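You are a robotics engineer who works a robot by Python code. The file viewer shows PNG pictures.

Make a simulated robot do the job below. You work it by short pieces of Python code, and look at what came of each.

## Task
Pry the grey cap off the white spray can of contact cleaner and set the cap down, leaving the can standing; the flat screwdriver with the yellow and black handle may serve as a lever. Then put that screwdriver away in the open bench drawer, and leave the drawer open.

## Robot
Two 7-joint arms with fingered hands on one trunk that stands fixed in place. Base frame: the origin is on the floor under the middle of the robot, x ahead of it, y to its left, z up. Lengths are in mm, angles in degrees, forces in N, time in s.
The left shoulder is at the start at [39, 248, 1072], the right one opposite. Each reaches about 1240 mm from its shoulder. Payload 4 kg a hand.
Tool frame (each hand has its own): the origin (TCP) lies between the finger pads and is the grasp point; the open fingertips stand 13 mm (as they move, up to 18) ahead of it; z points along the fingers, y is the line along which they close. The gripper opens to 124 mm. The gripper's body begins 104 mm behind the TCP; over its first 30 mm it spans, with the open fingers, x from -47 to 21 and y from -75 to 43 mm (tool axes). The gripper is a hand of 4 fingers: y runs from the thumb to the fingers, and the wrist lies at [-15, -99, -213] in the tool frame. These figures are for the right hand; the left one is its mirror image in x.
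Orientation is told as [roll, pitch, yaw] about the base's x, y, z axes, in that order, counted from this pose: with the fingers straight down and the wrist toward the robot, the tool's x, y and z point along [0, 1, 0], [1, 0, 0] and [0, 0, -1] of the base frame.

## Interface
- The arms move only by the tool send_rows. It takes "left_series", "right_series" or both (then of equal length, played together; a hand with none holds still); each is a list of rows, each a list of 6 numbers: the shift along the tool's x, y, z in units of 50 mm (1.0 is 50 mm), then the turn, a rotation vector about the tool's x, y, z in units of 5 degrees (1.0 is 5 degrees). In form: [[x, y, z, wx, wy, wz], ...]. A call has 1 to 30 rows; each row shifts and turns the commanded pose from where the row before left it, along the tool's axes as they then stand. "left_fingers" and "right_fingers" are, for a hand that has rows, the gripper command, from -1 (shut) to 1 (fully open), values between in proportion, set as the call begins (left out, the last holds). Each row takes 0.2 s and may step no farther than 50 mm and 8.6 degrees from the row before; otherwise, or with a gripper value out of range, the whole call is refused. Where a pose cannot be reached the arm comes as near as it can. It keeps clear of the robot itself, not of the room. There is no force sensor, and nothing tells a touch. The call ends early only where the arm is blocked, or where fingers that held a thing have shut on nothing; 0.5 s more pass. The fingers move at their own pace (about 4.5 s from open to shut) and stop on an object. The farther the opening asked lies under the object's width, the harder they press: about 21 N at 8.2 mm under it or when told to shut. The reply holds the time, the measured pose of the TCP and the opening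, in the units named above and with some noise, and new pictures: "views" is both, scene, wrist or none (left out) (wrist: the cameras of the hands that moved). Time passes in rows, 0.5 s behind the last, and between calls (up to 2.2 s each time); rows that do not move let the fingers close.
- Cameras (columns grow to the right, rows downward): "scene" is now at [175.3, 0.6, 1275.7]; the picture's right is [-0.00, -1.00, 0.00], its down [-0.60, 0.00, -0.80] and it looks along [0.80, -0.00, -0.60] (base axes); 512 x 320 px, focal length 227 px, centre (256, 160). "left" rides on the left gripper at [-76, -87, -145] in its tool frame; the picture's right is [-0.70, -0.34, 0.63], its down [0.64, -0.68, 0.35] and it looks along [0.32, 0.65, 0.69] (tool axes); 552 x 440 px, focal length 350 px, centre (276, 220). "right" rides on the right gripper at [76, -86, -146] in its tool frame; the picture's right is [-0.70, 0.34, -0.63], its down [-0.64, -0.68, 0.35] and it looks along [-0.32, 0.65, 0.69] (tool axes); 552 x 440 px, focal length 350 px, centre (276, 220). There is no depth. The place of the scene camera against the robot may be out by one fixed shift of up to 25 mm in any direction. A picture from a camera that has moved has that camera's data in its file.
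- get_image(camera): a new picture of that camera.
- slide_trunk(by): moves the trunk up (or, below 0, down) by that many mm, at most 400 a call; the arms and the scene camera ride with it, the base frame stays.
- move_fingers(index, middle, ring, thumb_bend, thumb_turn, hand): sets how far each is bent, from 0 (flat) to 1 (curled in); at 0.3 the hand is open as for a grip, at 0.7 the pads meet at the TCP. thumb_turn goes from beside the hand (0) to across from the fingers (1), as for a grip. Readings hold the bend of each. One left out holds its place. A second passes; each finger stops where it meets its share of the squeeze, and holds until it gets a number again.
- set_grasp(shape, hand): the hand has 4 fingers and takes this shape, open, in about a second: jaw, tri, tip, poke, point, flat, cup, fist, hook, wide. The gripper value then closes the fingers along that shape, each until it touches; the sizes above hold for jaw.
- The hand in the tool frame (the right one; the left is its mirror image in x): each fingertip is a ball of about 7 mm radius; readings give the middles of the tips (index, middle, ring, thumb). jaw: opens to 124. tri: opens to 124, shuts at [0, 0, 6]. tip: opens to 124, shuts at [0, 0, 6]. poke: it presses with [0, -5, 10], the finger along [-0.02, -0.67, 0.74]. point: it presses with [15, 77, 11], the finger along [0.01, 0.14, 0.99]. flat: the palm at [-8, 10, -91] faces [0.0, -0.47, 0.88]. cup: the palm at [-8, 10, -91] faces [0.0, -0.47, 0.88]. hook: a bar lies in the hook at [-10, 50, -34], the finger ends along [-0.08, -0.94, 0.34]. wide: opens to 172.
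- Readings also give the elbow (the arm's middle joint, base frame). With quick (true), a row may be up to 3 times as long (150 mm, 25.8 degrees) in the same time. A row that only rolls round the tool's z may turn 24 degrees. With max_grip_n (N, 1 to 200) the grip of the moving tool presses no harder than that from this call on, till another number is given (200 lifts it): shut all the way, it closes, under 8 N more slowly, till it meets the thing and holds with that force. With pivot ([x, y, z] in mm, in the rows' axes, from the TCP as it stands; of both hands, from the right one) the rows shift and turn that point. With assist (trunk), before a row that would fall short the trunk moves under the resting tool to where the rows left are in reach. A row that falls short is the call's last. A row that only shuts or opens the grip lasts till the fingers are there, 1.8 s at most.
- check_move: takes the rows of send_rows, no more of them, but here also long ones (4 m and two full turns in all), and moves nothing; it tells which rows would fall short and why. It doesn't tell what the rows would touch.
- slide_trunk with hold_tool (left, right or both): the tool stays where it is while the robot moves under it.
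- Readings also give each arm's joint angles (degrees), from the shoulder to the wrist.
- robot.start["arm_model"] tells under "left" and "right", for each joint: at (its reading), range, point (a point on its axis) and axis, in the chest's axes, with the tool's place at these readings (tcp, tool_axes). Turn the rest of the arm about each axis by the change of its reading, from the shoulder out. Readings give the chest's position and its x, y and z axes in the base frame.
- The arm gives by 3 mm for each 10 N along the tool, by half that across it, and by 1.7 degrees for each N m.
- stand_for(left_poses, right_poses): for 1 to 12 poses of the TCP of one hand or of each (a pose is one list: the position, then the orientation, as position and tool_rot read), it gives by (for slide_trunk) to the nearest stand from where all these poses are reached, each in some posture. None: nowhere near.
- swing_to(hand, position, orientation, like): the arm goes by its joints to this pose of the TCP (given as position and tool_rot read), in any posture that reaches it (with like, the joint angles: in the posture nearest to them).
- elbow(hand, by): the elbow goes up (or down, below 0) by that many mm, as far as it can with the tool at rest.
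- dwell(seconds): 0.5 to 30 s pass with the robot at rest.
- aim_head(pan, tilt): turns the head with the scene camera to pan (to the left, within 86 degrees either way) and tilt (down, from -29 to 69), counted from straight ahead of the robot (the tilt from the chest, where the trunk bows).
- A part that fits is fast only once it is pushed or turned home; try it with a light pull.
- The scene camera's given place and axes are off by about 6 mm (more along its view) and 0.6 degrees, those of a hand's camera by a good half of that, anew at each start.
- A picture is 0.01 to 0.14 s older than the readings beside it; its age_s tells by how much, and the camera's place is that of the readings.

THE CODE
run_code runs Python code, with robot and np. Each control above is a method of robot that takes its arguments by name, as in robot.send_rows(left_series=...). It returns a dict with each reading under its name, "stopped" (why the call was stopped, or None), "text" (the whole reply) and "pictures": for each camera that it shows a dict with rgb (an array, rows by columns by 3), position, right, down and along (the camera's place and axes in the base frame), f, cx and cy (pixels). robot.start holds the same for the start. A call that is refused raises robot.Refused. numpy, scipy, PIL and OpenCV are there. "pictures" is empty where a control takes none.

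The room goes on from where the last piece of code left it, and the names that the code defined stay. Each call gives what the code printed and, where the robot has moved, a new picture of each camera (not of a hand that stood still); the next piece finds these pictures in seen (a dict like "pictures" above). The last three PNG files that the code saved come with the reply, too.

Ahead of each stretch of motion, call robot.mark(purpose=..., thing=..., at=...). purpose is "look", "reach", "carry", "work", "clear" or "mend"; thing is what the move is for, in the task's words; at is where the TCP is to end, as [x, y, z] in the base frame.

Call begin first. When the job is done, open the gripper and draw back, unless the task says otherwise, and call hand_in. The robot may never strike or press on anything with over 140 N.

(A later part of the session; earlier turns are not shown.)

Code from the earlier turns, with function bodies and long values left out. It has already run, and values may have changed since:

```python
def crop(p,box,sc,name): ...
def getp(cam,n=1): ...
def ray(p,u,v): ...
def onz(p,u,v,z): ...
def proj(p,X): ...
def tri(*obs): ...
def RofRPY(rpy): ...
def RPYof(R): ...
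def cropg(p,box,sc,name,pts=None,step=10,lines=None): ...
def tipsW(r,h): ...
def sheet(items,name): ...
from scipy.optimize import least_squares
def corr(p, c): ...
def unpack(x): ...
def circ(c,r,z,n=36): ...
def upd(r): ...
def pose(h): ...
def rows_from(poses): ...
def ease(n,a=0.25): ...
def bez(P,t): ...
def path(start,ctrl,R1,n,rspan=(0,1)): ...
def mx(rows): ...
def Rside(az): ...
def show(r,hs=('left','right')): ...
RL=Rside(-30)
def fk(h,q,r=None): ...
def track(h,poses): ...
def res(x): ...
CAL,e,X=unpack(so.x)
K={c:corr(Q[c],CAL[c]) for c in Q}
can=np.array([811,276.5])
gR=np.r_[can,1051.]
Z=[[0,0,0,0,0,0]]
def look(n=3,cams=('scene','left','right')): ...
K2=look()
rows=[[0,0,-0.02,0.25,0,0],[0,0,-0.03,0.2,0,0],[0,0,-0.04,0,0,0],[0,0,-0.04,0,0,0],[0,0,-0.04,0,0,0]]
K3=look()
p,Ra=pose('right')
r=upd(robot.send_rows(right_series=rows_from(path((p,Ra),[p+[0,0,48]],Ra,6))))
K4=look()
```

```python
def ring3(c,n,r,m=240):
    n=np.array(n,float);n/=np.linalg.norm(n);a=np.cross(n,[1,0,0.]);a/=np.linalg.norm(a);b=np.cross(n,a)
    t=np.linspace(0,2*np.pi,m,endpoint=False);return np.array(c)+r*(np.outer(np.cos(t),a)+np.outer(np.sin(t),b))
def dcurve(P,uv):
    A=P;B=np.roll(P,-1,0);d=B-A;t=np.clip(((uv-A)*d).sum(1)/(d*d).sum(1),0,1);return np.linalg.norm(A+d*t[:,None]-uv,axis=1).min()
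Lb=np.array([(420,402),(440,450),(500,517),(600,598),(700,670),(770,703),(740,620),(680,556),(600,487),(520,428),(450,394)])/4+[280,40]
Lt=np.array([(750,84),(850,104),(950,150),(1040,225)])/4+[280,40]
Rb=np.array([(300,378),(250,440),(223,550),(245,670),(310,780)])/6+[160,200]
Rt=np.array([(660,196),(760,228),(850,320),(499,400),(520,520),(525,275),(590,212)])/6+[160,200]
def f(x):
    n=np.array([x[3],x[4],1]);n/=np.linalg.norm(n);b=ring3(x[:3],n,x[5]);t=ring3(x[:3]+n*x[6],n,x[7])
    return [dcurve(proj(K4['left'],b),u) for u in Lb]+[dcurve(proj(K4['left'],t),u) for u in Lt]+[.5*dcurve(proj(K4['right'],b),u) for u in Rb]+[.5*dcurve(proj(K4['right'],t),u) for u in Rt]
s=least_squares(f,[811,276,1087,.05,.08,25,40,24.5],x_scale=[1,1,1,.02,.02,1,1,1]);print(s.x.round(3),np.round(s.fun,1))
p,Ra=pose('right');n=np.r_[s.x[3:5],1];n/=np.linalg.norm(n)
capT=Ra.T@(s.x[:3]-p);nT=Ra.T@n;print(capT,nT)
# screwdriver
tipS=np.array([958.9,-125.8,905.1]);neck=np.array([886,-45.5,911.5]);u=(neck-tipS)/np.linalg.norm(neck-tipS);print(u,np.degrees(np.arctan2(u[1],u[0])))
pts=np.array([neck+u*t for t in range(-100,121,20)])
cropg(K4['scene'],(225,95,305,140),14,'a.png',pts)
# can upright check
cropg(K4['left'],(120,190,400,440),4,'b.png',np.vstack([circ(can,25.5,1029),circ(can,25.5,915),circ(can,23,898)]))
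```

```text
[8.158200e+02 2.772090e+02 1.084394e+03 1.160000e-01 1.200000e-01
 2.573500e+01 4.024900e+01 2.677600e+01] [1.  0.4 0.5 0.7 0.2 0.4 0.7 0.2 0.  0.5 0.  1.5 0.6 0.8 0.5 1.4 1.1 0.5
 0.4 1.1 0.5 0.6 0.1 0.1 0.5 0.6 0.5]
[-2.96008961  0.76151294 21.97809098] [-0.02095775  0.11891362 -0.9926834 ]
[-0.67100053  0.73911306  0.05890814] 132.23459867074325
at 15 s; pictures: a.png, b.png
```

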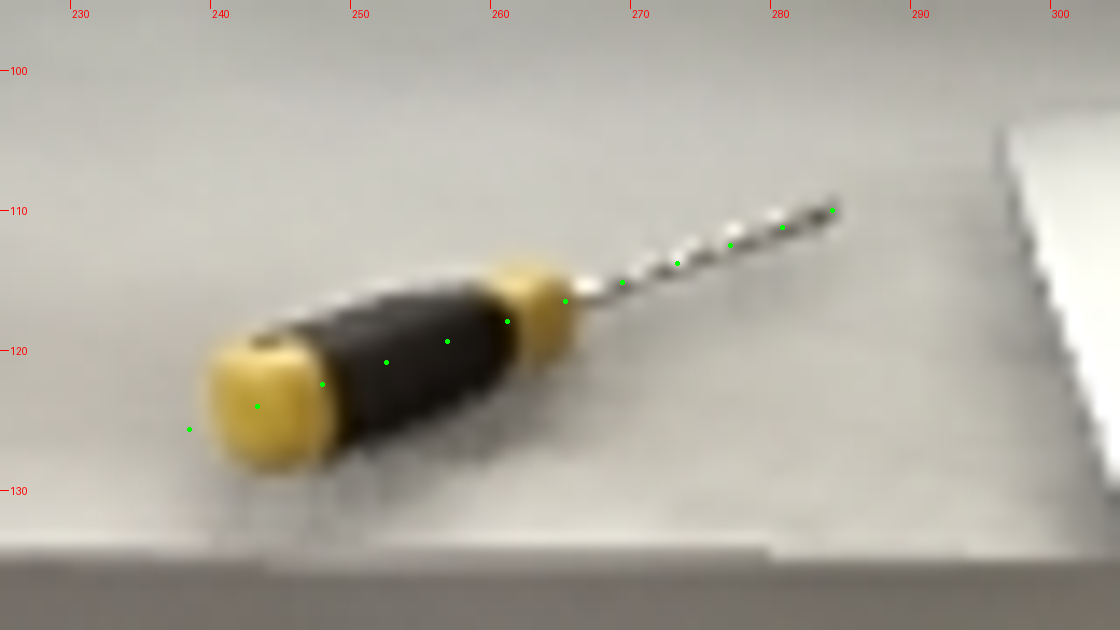

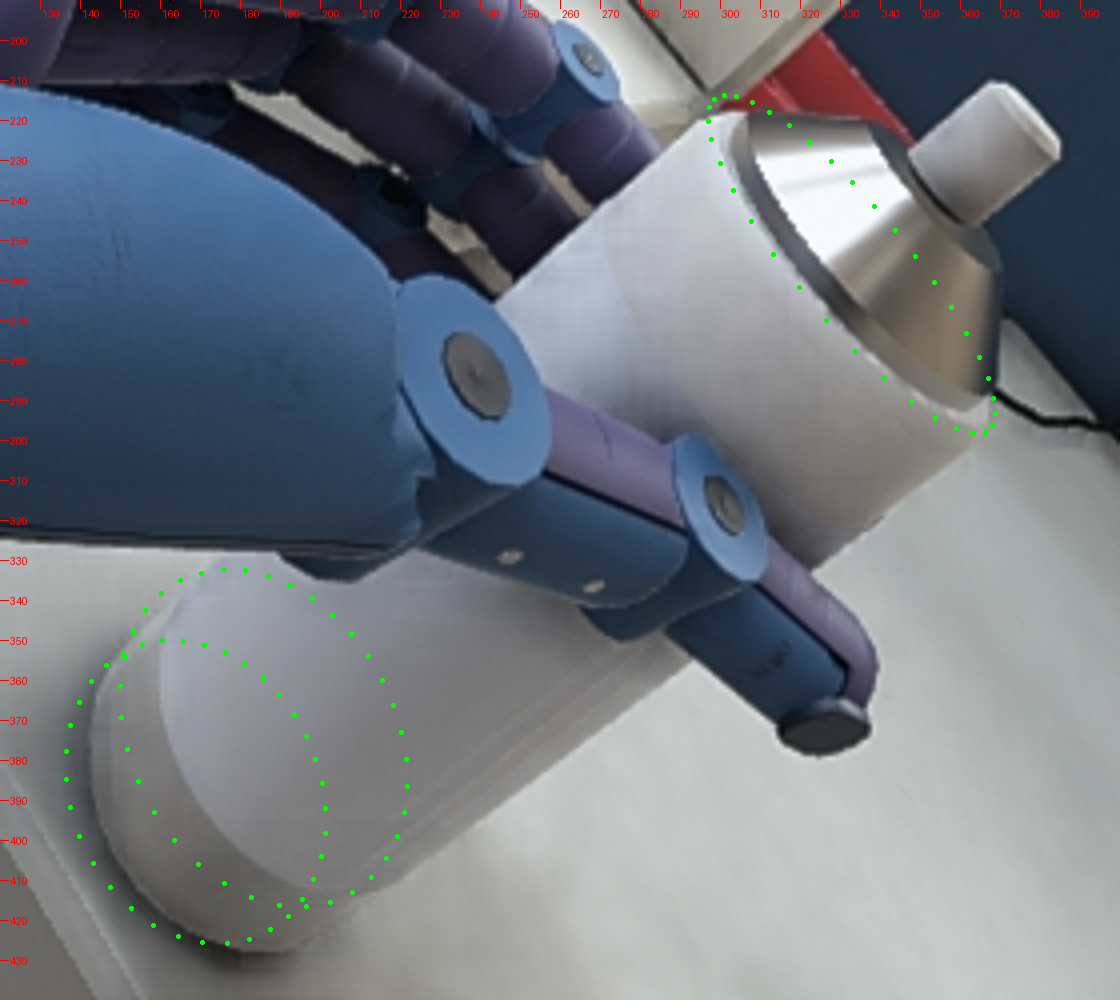

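```python
pL,RLn=pose('left');backL=pL-RL[:,2]*130+[0,10,15]
robot.mark(purpose='clear',thing='white spray can',at=backL.tolist())
r=upd(robot.send_rows(left_series=Z,left_fingers=0.45));show(r)
K5=look(2,('left',))
cropg(K5['left'],(120,190,400,440),4,'b.png',np.vstack([circ(can,25.5,1029),circ(can,25.5,915),circ(can,23,898)]))
```

```text
stopped None clock 16.5
left ('position', [810.2, 276.9, 997.5]) ('tool_rot', [-89.9, 0.0, 60.0]) ('gripper_width', 88.5) ('bend', [0.41, 0.41, 0.41, 0.42, 0.99]) ('fingertips', [[-8.0, 51.6, 5.8], [9.2, 52.3, 4.9], [25.6, 53.7, 1.0], [-0.1, -53.2, 6.3]]) ('joint angles', [33.0, 27.5, -12.2, 123.4, -7.4, -58.7, 123.9]) ('elbow', [264.3, 478.9, 668.2])
right ('position', [812.8, 278.5, 1105.9]) ('tool_rot', [0.3, 2.5, 55.1]) ('gripper_width', 55.7) ('bend', [0.54, 0.52, 1.0, 0.49, 1.0]) ('fingertips', [[8.2, 31.6, 6.0], [-10.0, 33.4, 5.4], [-25.4, -6.1, -80.3], [-0.4, -36.9, 7.6]]) ('joint angles', [107.1, -1.1, -71.3, 63.4, -96.4, 76.1, -169.4]) ('elbow', [549.3, -205.6, 1161.1])
at 17 s; pictures: scene, left, b.png
```

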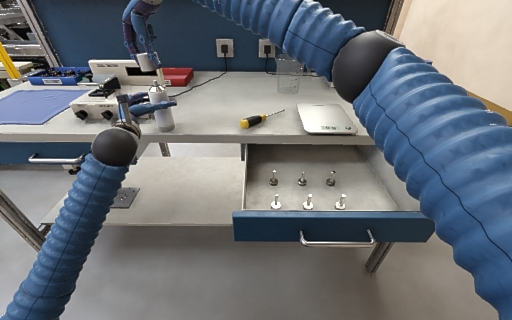

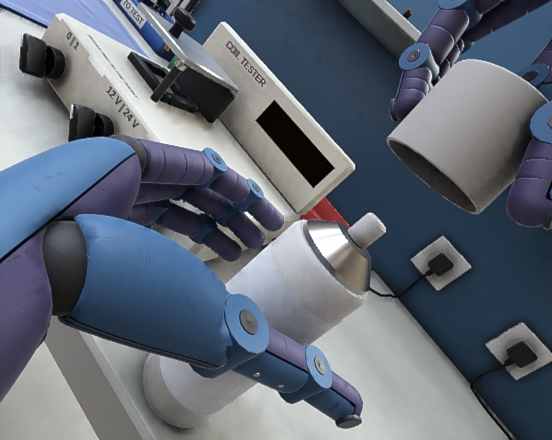

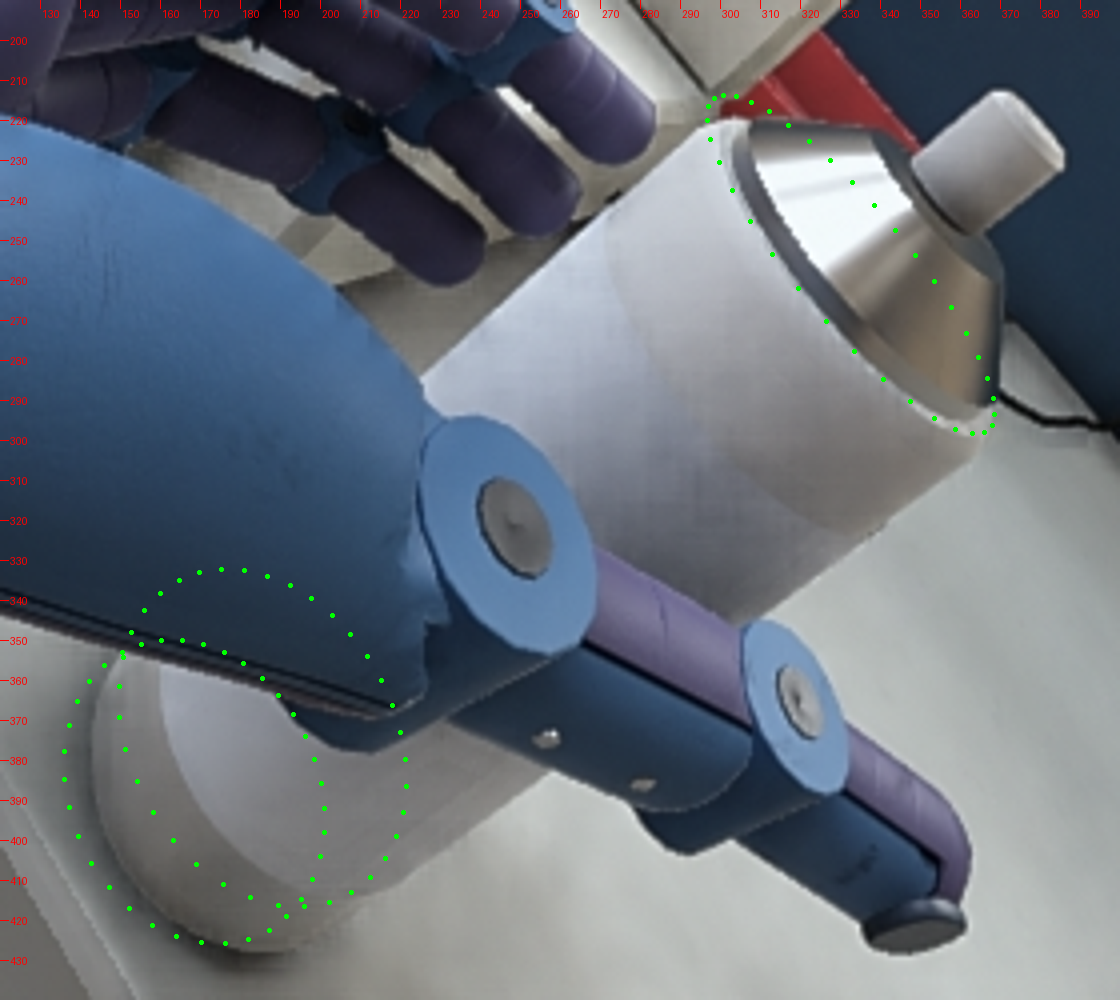

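```python
Rp=RofRPY([0,-3.5,46]);pc=np.array([888,160,924.])
p,Ra=pose('right')
PR=path((p,Ra),[[870,180,1125],pc+[0,0,130],pc+[0,0,8]],Rp,13)+[(pc+[0,0,3],Rp),(pc,Rp)]
PL=path(pose('left'),[pL-RL[:,2]*70,backL],RL,15)
rr=rows_from(PR);rl=rows_from(PL);print(mx(rr),mx(rl));print(np.array([q for q,_ in PR]).round(0))
c=robot.check_move(left_series=rl,right_series=rr);print(c['text'])
if c['text'].startswith('every row'):
    robot.mark(purpose='carry',thing='grey cap',at=[888,160,920])
    r=upd(robot.send_rows(left_series=rl,right_series=rr));show(r)
    K6=look()
    cropg(K6['right'],(150,190,340,400),5,'b.png')
    cropg(K6['left'],(300,220,552,440),5,'a.png')
```

```text
(np.float64(26.3), np.float64(1.1)) (np.float64(11.6), np.float64(0.0))
[[ 813.  278. 1106.]
 [ 816.  272. 1107.]
 [ 824.  260. 1109.]
 [ 834.  242. 1109.]
 [ 848.  220. 1104.]
 [ 860.  200. 1093.]
 [ 871.  184. 1075.]
 [ 878.  173. 1052.]
 [ 883.  167. 1027.]
 [ 885.  163. 1001.]
 [ 887.  161.  975.]
 [ 888.  160.  954.]
 [ 888.  160.  939.]
 [ 888.  160.  932.]
 [ 888.  160.  927.]
 [ 888.  160.  924.]]
every row is in reach
left fingertips at the last pose, as now bent (base frame): [[727.0, 393.0, 1021.0], [728.0, 394.0, 1004.0], [725.0, 397.0, 987.0], [676.0, 303.0, 1013.0]]
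right fingertips at the last pose, as now bent (base frame): [[903.0, 190.0, 921.0], [918.0, 179.0, 921.0], [898.0, 135.0, 1005.0], [863.0, 133.0, 916.0]]
stopped None clock 20.0
left ('position', [697.7, 351.9, 1013.4]) ('tool_rot', [-89.9, 0.0, 60.0]) ('gripper_width', 88.9) ('bend', [0.41, 0.41, 0.41, 0.42, 0.99]) ('fingertips', [[-8.0, 51.6, 5.8], [9.2, 52.3, 4.9], [25.6, 53.7, 1.0], [-0.1, -53.2, 6.3]]) ('joint angles', [20.4, 37.2, 0.4, 136.4, 2.2, -60.2, 124.9]) ('elbow', [162.8, 561.7, 673.7])
right ('position', [888.5, 160.4, 925.4]) ('tool_rot', [0.0, -3.7, 46.1]) ('gripper_width', 54.7) ('bend', [0.53, 0.52, 1.0, 0.5, 1.0]) ('fingertips', [[7.9, 32.2, 6.2], [-10.2, 34.4, 5.5], [-25.4, -6.1, -80.3], [-0.4, -37.9, 6.7]]) ('joint angles', [94.6, 12.8, -76.6, 74.7, -107.8, 61.6, -163.5]) ('elbow', [555.6, -327.6, 1049.2])
at 20 s; pictures: scene, right, left, b.png, a.png
```

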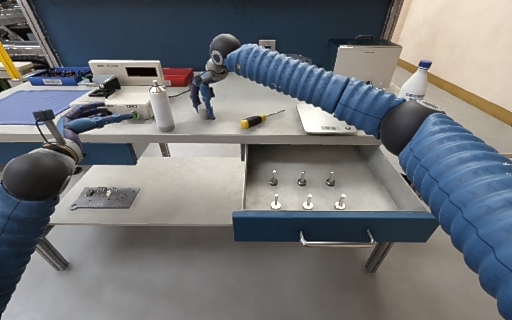

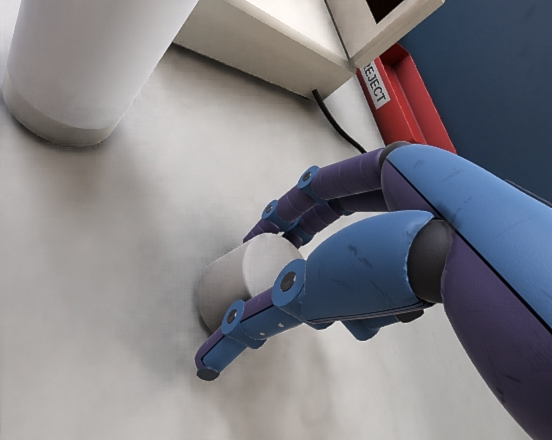

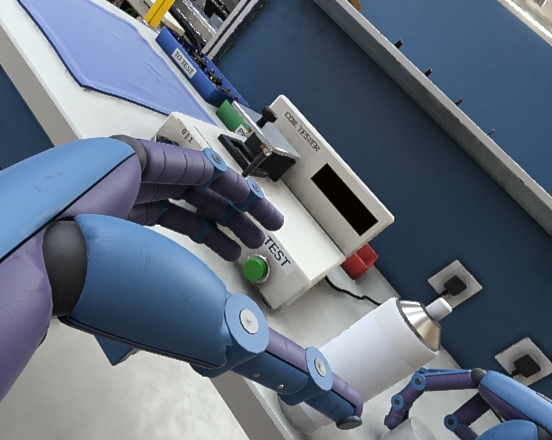

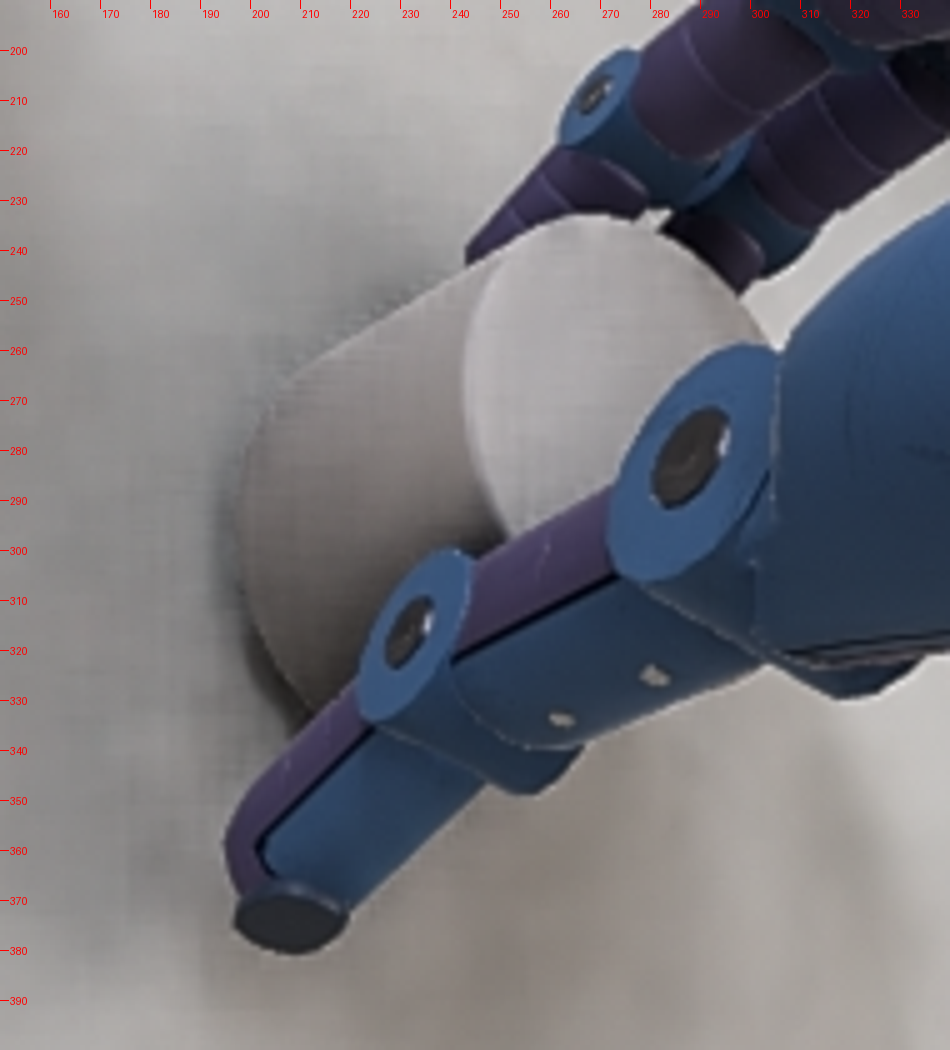

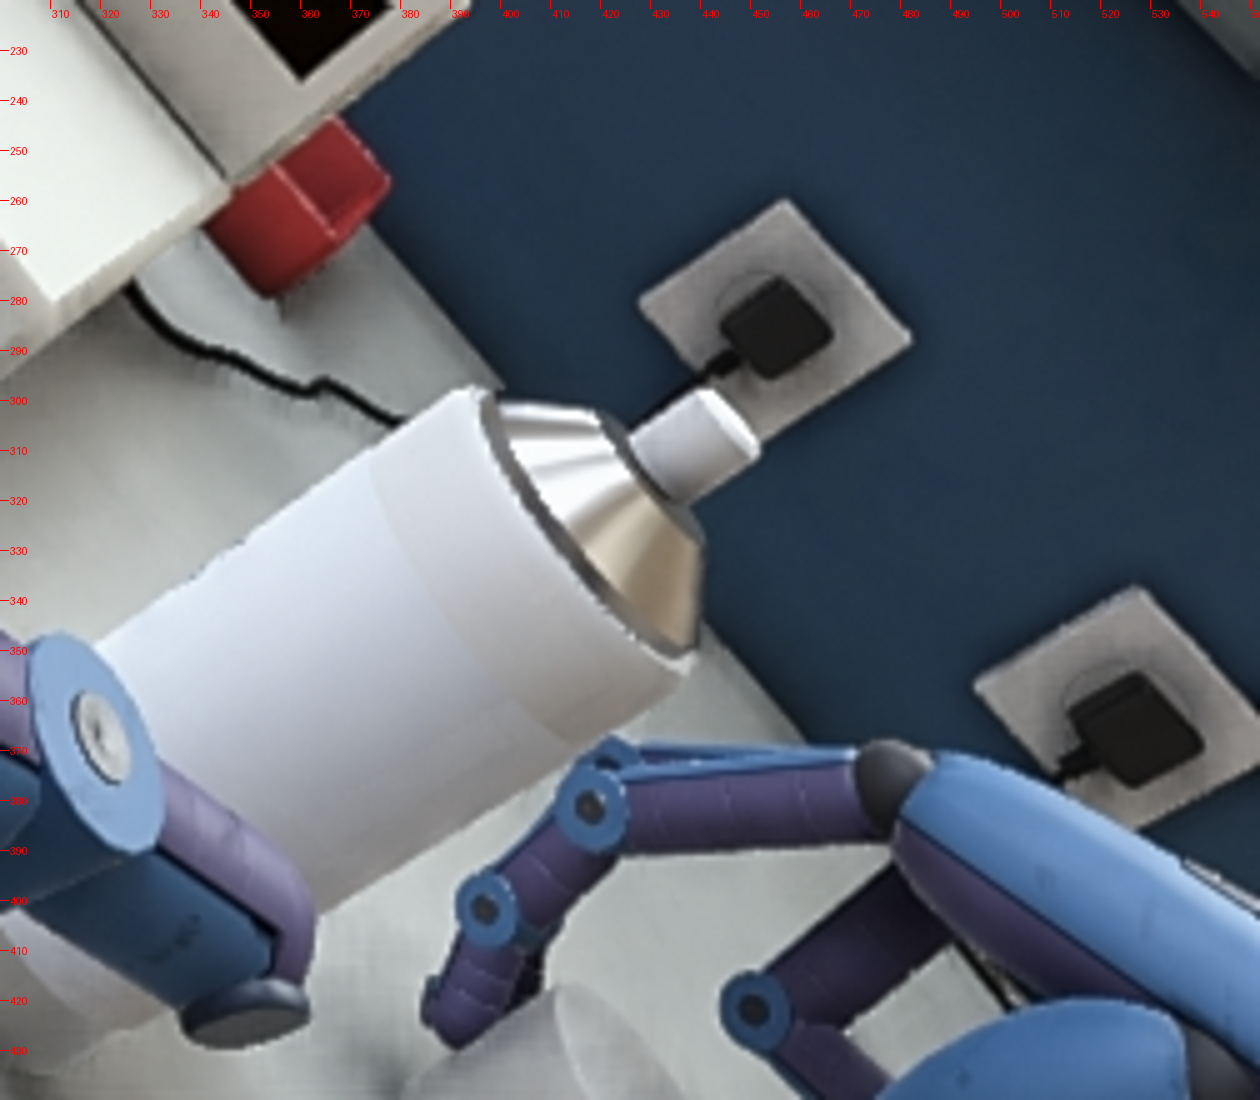

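```python
pts=np.vstack([circ((812,276),25.5,920),circ((812,276),23,898),circ((812,276),23,903)])
cropg(K6['right'],(0,40,160,170),8,'a.png',pts)
sheet([(K4['right'],(180,210,310,390),5),(K6['right'],(180,210,310,390),5)],'b.png')
cropg(K6['scene'],(145,85,235,140),12,'c.png')
```

```text
at 20 s; pictures: a.png, b.png, c.png
```

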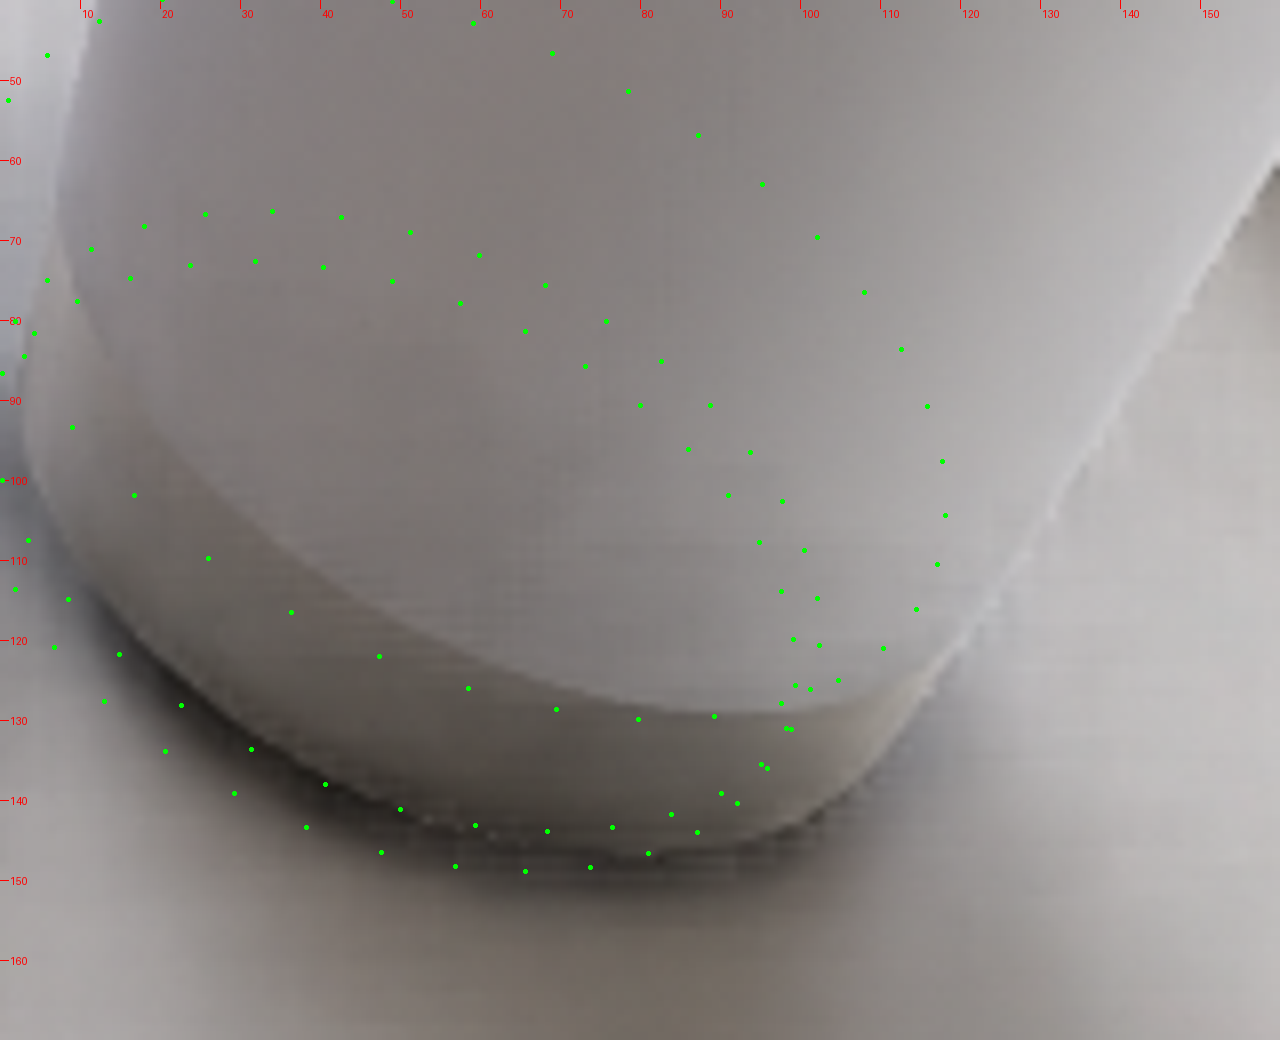

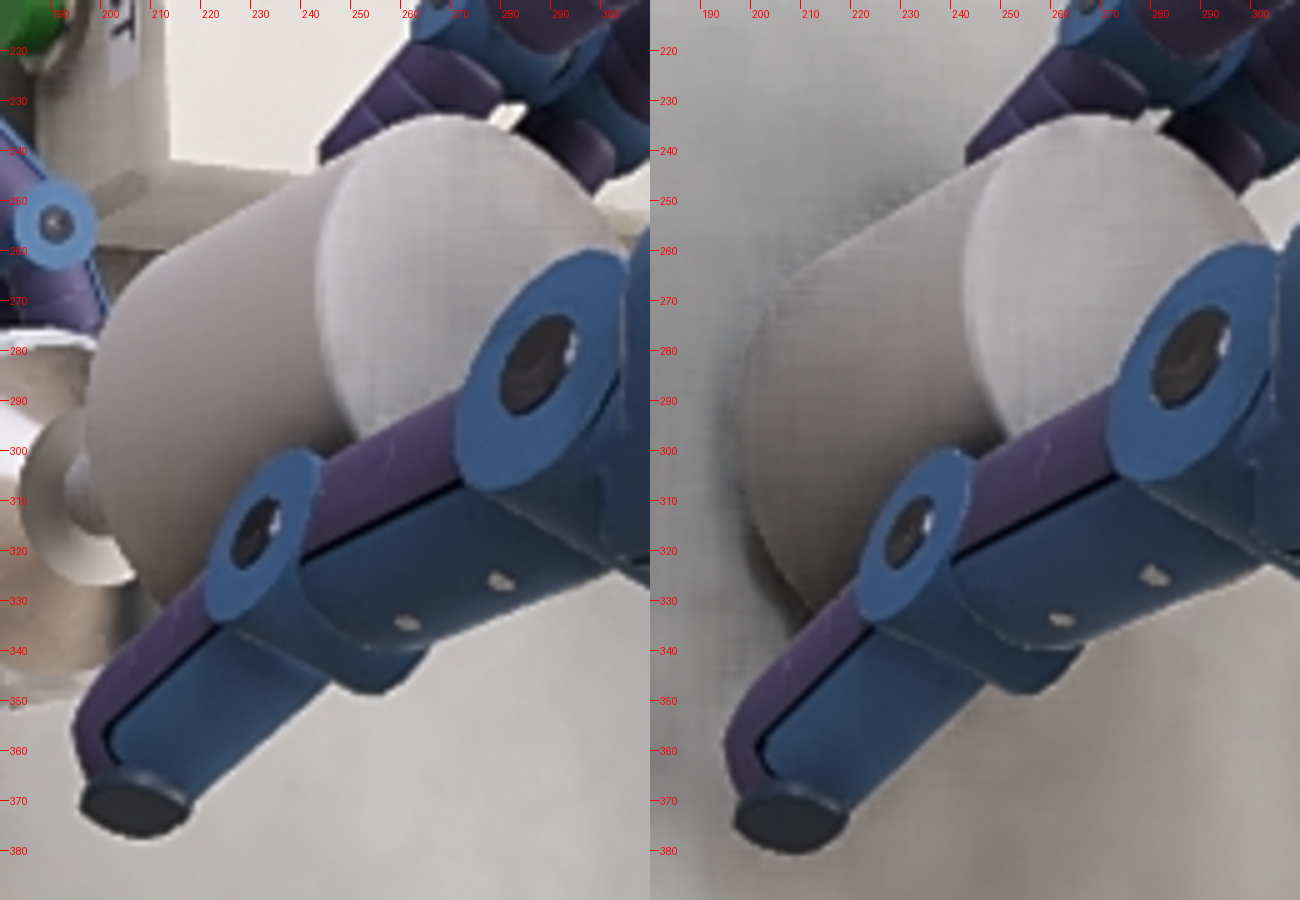

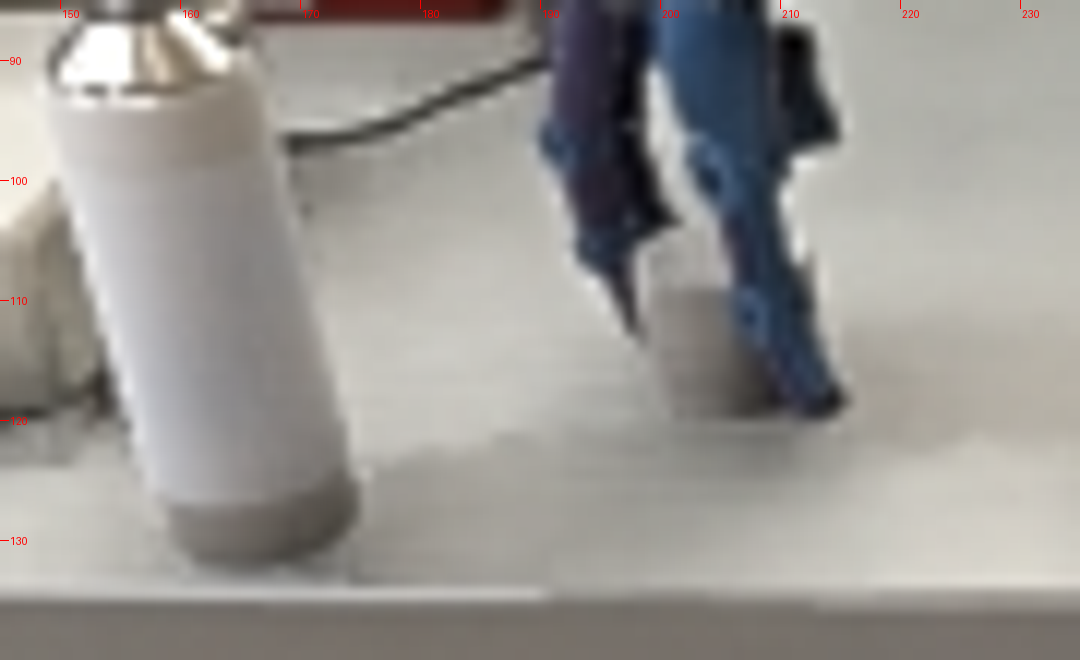

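```python
p,Ra=pose('right')
r=upd(robot.send_rows(right_series=rows_from([(p,Ra),(p-[0,0,2.5],Ra),(p-[0,0,4.5],Ra)])));show(r,['right'])
K7=look(3,('scene','right'))
sheet([(K6['right'],(180,210,310,390),5),(K7['right'],(180,210,310,390),5)],'b.png')
cropg(K7['scene'],(145,85,235,140),12,'c.png')
```

```text
stopped None clock 20.5
right ('position', [887.9, 162.1, 921.9]) ('tool_rot', [-0.1, -3.8, 46.1]) ('gripper_width', 54.7) ('bend', [0.54, 0.52, 1.0, 0.5, 1.0]) ('fingertips', [[7.9, 32.2, 6.2], [-10.2, 34.4, 5.5], [-25.4, -6.1, -80.3], [-0.4, -37.9, 6.7]]) ('joint angles', [94.4, 12.8, -76.7, 74.7, -108.0, 61.4, -163.4]) ('elbow', [553.6, -328.9, 1047.1])
at 21 s; pictures: scene, right, b.png, c.png
```

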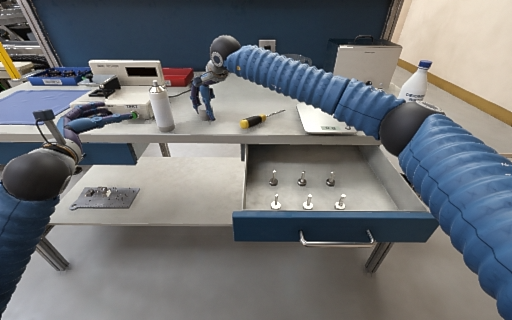

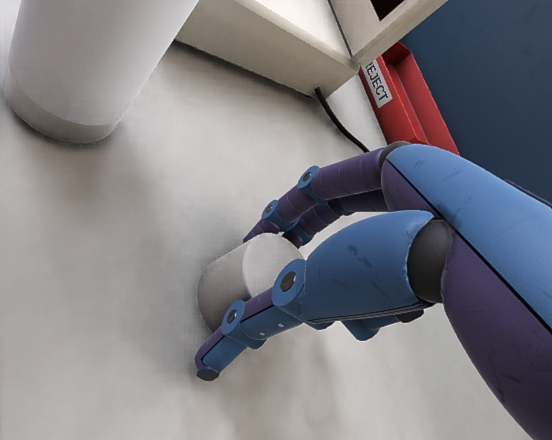

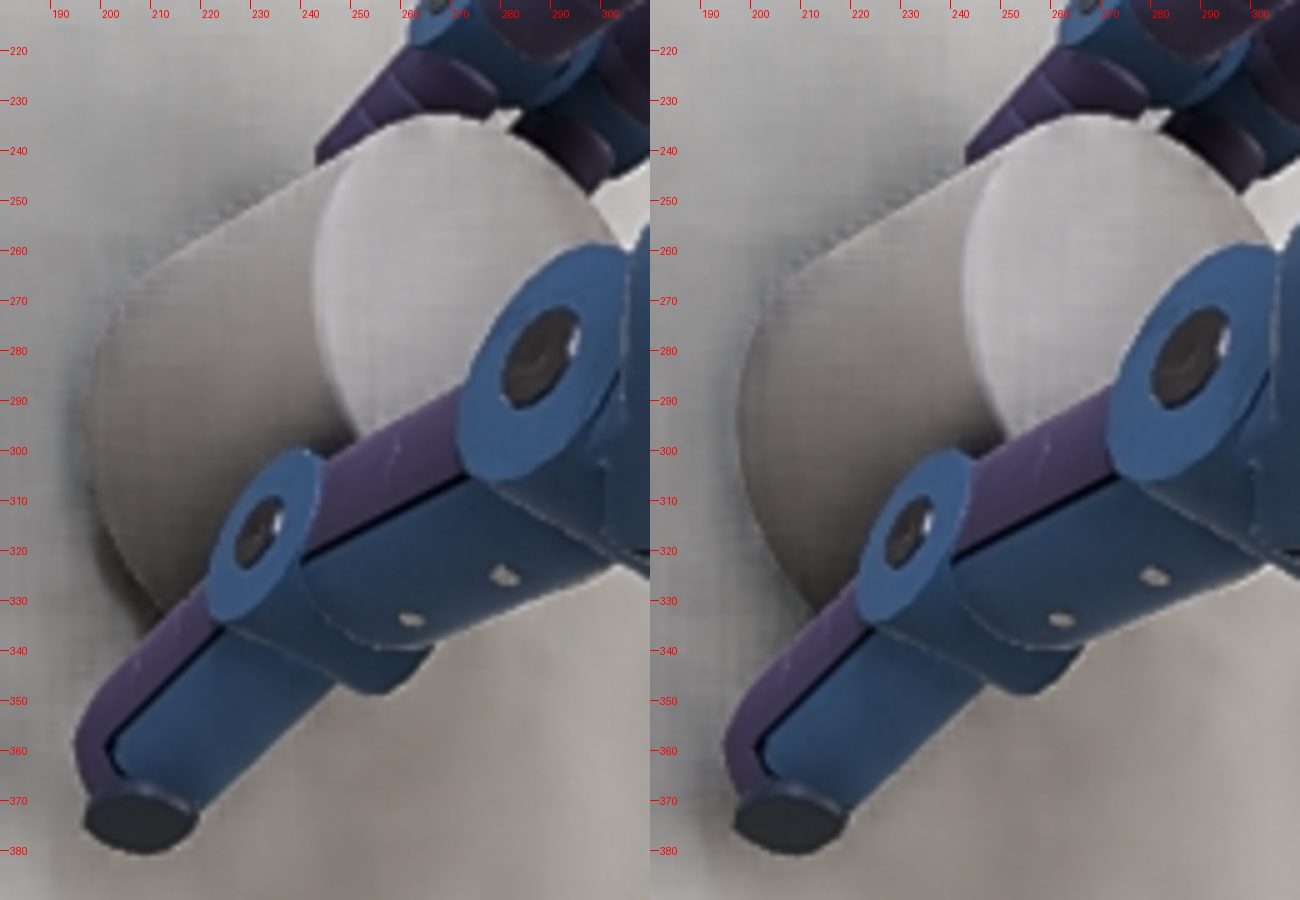

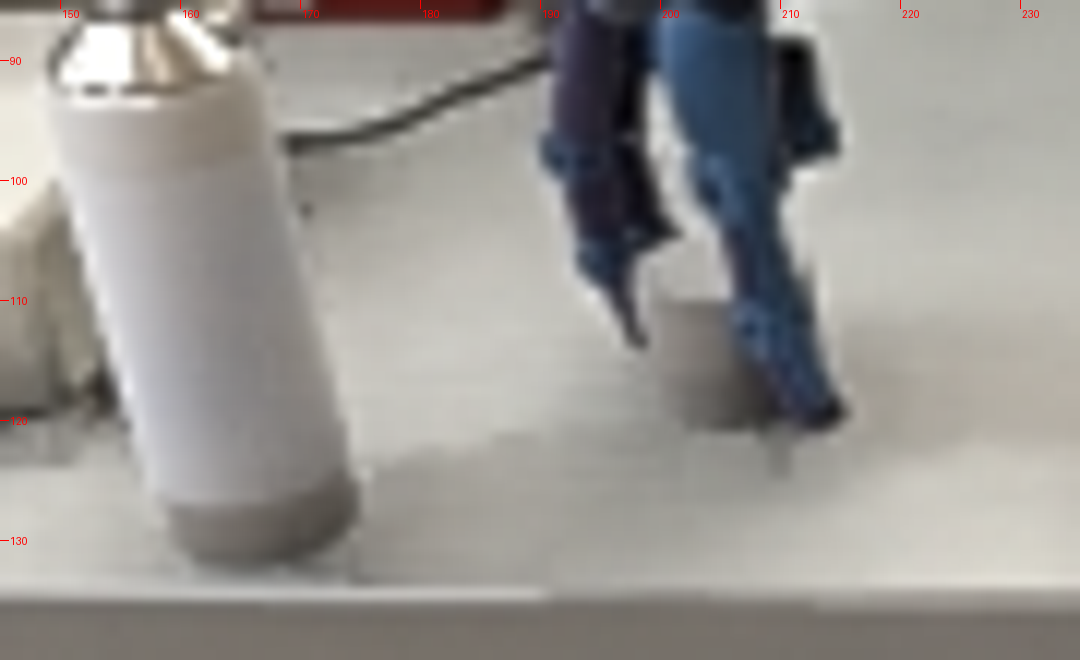

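```python
p,Ra=pose('right')
robot.mark(purpose='clear',thing='grey cap',at=p.tolist())
r=upd(robot.send_rows(right_series=Z,right_fingers=0.3));show(r,['right'])
gS=neck+u*50;gS[2]=920;RS=RofRPY([0,1,42]);preS=gS+[0,0,55]
p,Ra=pose('right')
PR=path((p,Ra),[p+[0,0,75],p+[0,0,125],preS+[0,0,55],preS],RS,13)
print(np.array([q for q,_ in PR]).round(0))
if r['right_gripper_width']>70:
    robot.mark(purpose='reach',thing='flat screwdriver with the yellow and black handle',at=gS.round(0).tolist())
    r=upd(robot.send_rows(right_series=rows_from(PR),right_fingers=0.25));show(r,['right'])
    K8=look(3,('scene','right'))
    cropg(K8['right'],(0,0,552,440),2,'a.png',np.array([neck+u*t for t in range(-100,121,20)]),step=20)
    cropg(K8['scene'],(145,65,305,140),8,'c.png')
```

```text
stopped None clock 22.0
right ('position', [889.2, 160.6, 921.2]) ('tool_rot', [0.0, -3.7, 46.1]) ('gripper_width', 81.7) ('bend', [0.44, 0.44, 0.95, 0.44, 0.99]) ('fingertips', [[9.7, 47.5, 4.7], [-8.6, 46.6, 4.2], [-23.9, -9.3, -66.7], [0.1, -50.5, 4.5]]) ('joint angles', [94.4, 12.8, -76.7, 74.7, -108.0, 61.4, -163.4]) ('elbow', [553.6, -328.9, 1047.1])
[[ 889.  161.  921.]
 [ 889.  161.  928.]
 [ 889.  160.  942.]
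 [ 889.  159.  963.]
 [ 887.  151.  986.]
 [ 884.  135. 1005.]
 [ 879.  112. 1016.]
 [ 873.   88. 1020.]
 [ 868.   63. 1020.]
 [ 863.   39. 1015.]
 [ 858.   16. 1006.]
 [ 854.   -0.  994.]
 [ 853.   -7.  982.]
 [ 852.   -9.  975.]]
stopped None clock 25.1
right ('position', [851.1, -8.1, 975.0]) ('tool_rot', [0.1, 1.0, 41.9]) ('gripper_width', 76.6) ('bend', [0.45, 0.45, 0.95, 0.46, 0.99]) ('fingertips', [[8.3, 46.2, 5.4], [-8.4, 46.5, 4.8], [-24.8, -9.2, -65.3], [0.1, -45.8, 4.3]]) ('joint angles', [96.5, 28.2, -73.7, 87.6, -102.8, 70.7, -162.6]) ('elbow', [513.6, -462.6, 1067.0])
at 25 s; pictures: scene, right, a.png, c.png
```

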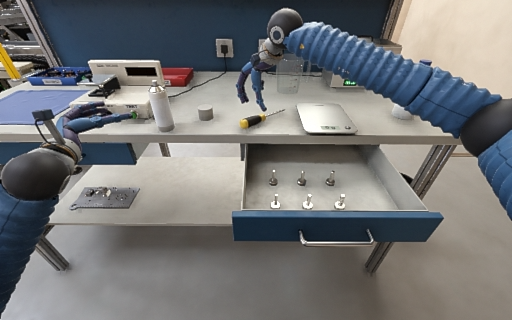

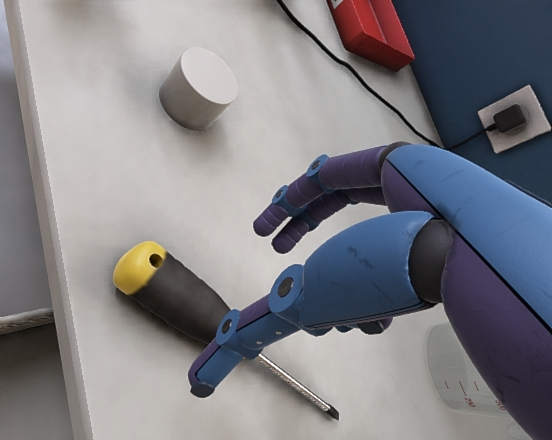

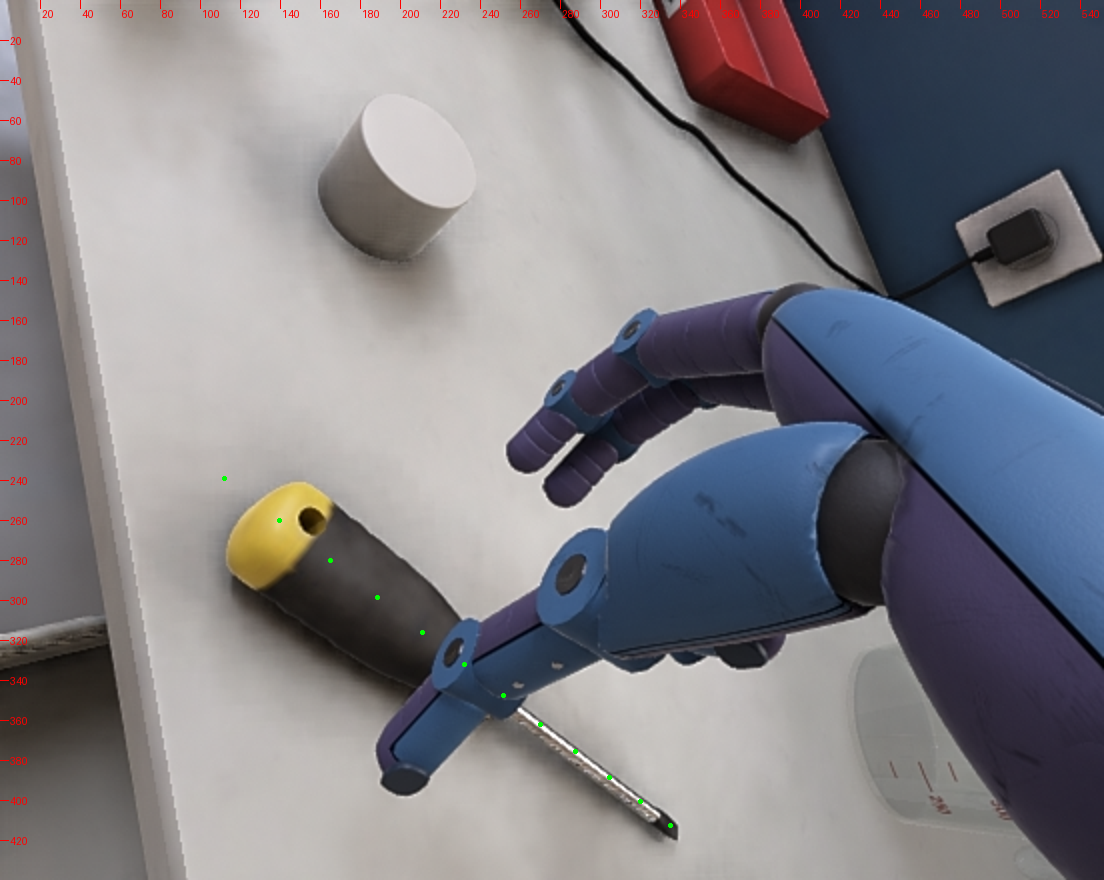

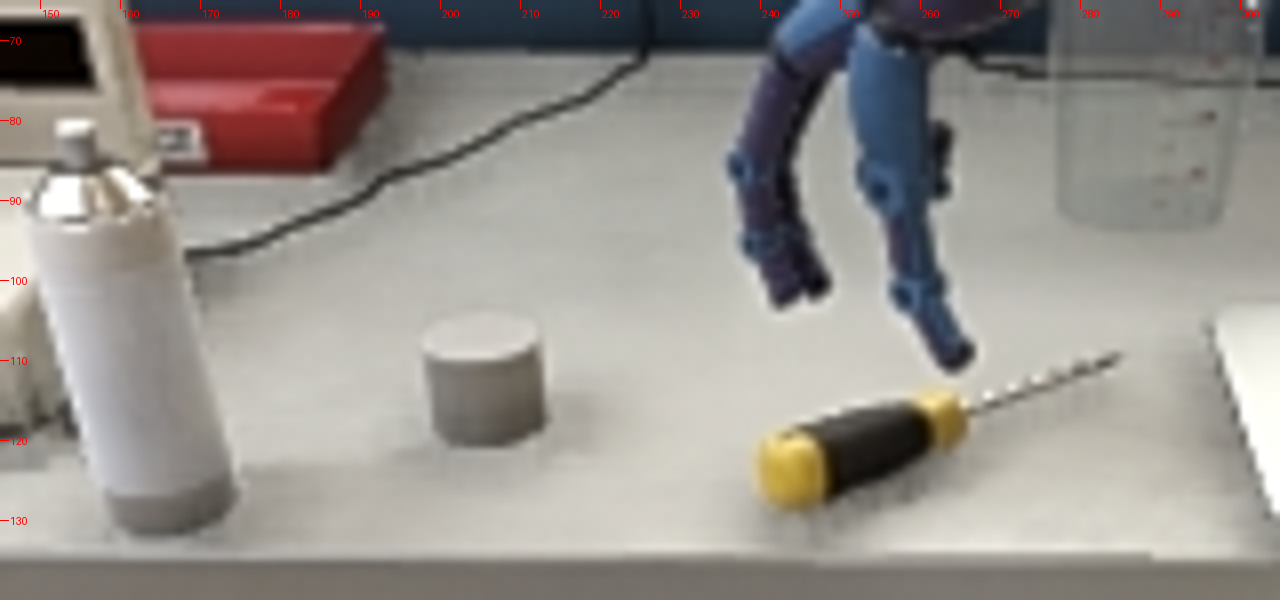

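```python
obs=[(K8['right'],(150,273.3)),(K8['right'],(203.5,315.5)),(K8['right'],(259,356.3)),(K8['right'],(327,408.5)),
(K['right'],(0,70+313/7)),(K['right'],(235/7,70+358/7)),(K['right'],(413/7,70+388/7)),(K['right'],(970/7,70+503/7)),
(K['scene'],(230+125/9,90+301/9)),(K['scene'],(230+318/9,90+241/9)),(K['scene'],(230+497/9,90+175/9))]
def f(x):
    A=np.array([x[0],30,x[1]]);B=np.array([x[2],-120,x[3]]);o=[]
    for c,uv in obs:
        a,b=proj(c,A),proj(c,B);t=(b-a)/np.linalg.norm(b-a);w=np.array(uv)-a;o.append(t[0]*w[1]-t[1]*w[0])
    return o
s=least_squares(f,[818,915,955,906]);print(s.x,np.round(s.fun,1))
A=np.array([s.x[0],30,s.x[1]]);B=np.array([s.x[2],-120,s.x[3]]);u=(A-B)/np.linalg.norm(A-B);print(u,np.degrees(np.arctan2(u[1],u[0])))
print('tip',tri((K8['right'],338,417),(K['right'],1045/7,70+520/7),(K['scene'],230+497/9,90+175/9)))
neck=A+u*((-45.5-30)/u[1]);print(neck,neck+u*52)
print('cap top',tri((K8['right'],209.5,75.5),(K8['scene'],145+482/8,65+336/8)))
pts=np.vstack([ring3(neck+u*t,u,16,24) for t in (30,55,85)])
sheet([(K8['right'],(100,225,270,370),5,pts),(K['right'],(0,80,90,160),6,pts)],'a.png')
# drawer
zf=778
pts=np.array([[x,y,z] for x in range(520,800,20) for y,z in [(-413,zf),(-417,860),(18,zf),(18,860)]])
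cropg(K8['scene'],(225,130,450,250),6,'b.png',pts)
cropg(K['right'],(0,300,280,440),5,'c.png',pts)
```

```text
[811.28952386 922.33567654 949.46442184 910.01190563] [-0.3  0.9 -0.2  0.2 -0.  -0.2 -1.  -0.3  0.2  0.9  0.4]
[-0.67628725  0.73416437  0.06031782] 132.65021677428118
tip (array([ 958. , -125.2,  904.7]), [1.8, 1.1, 1.0])
[880.83755584 -45.5        916.13271185] [845.67061907  -7.32345279 919.26923866]
cap top (array([892.7, 159.9, 941.7]), [1.5, 1.5])
at 25 s; pictures: a.png, b.png, c.png
```

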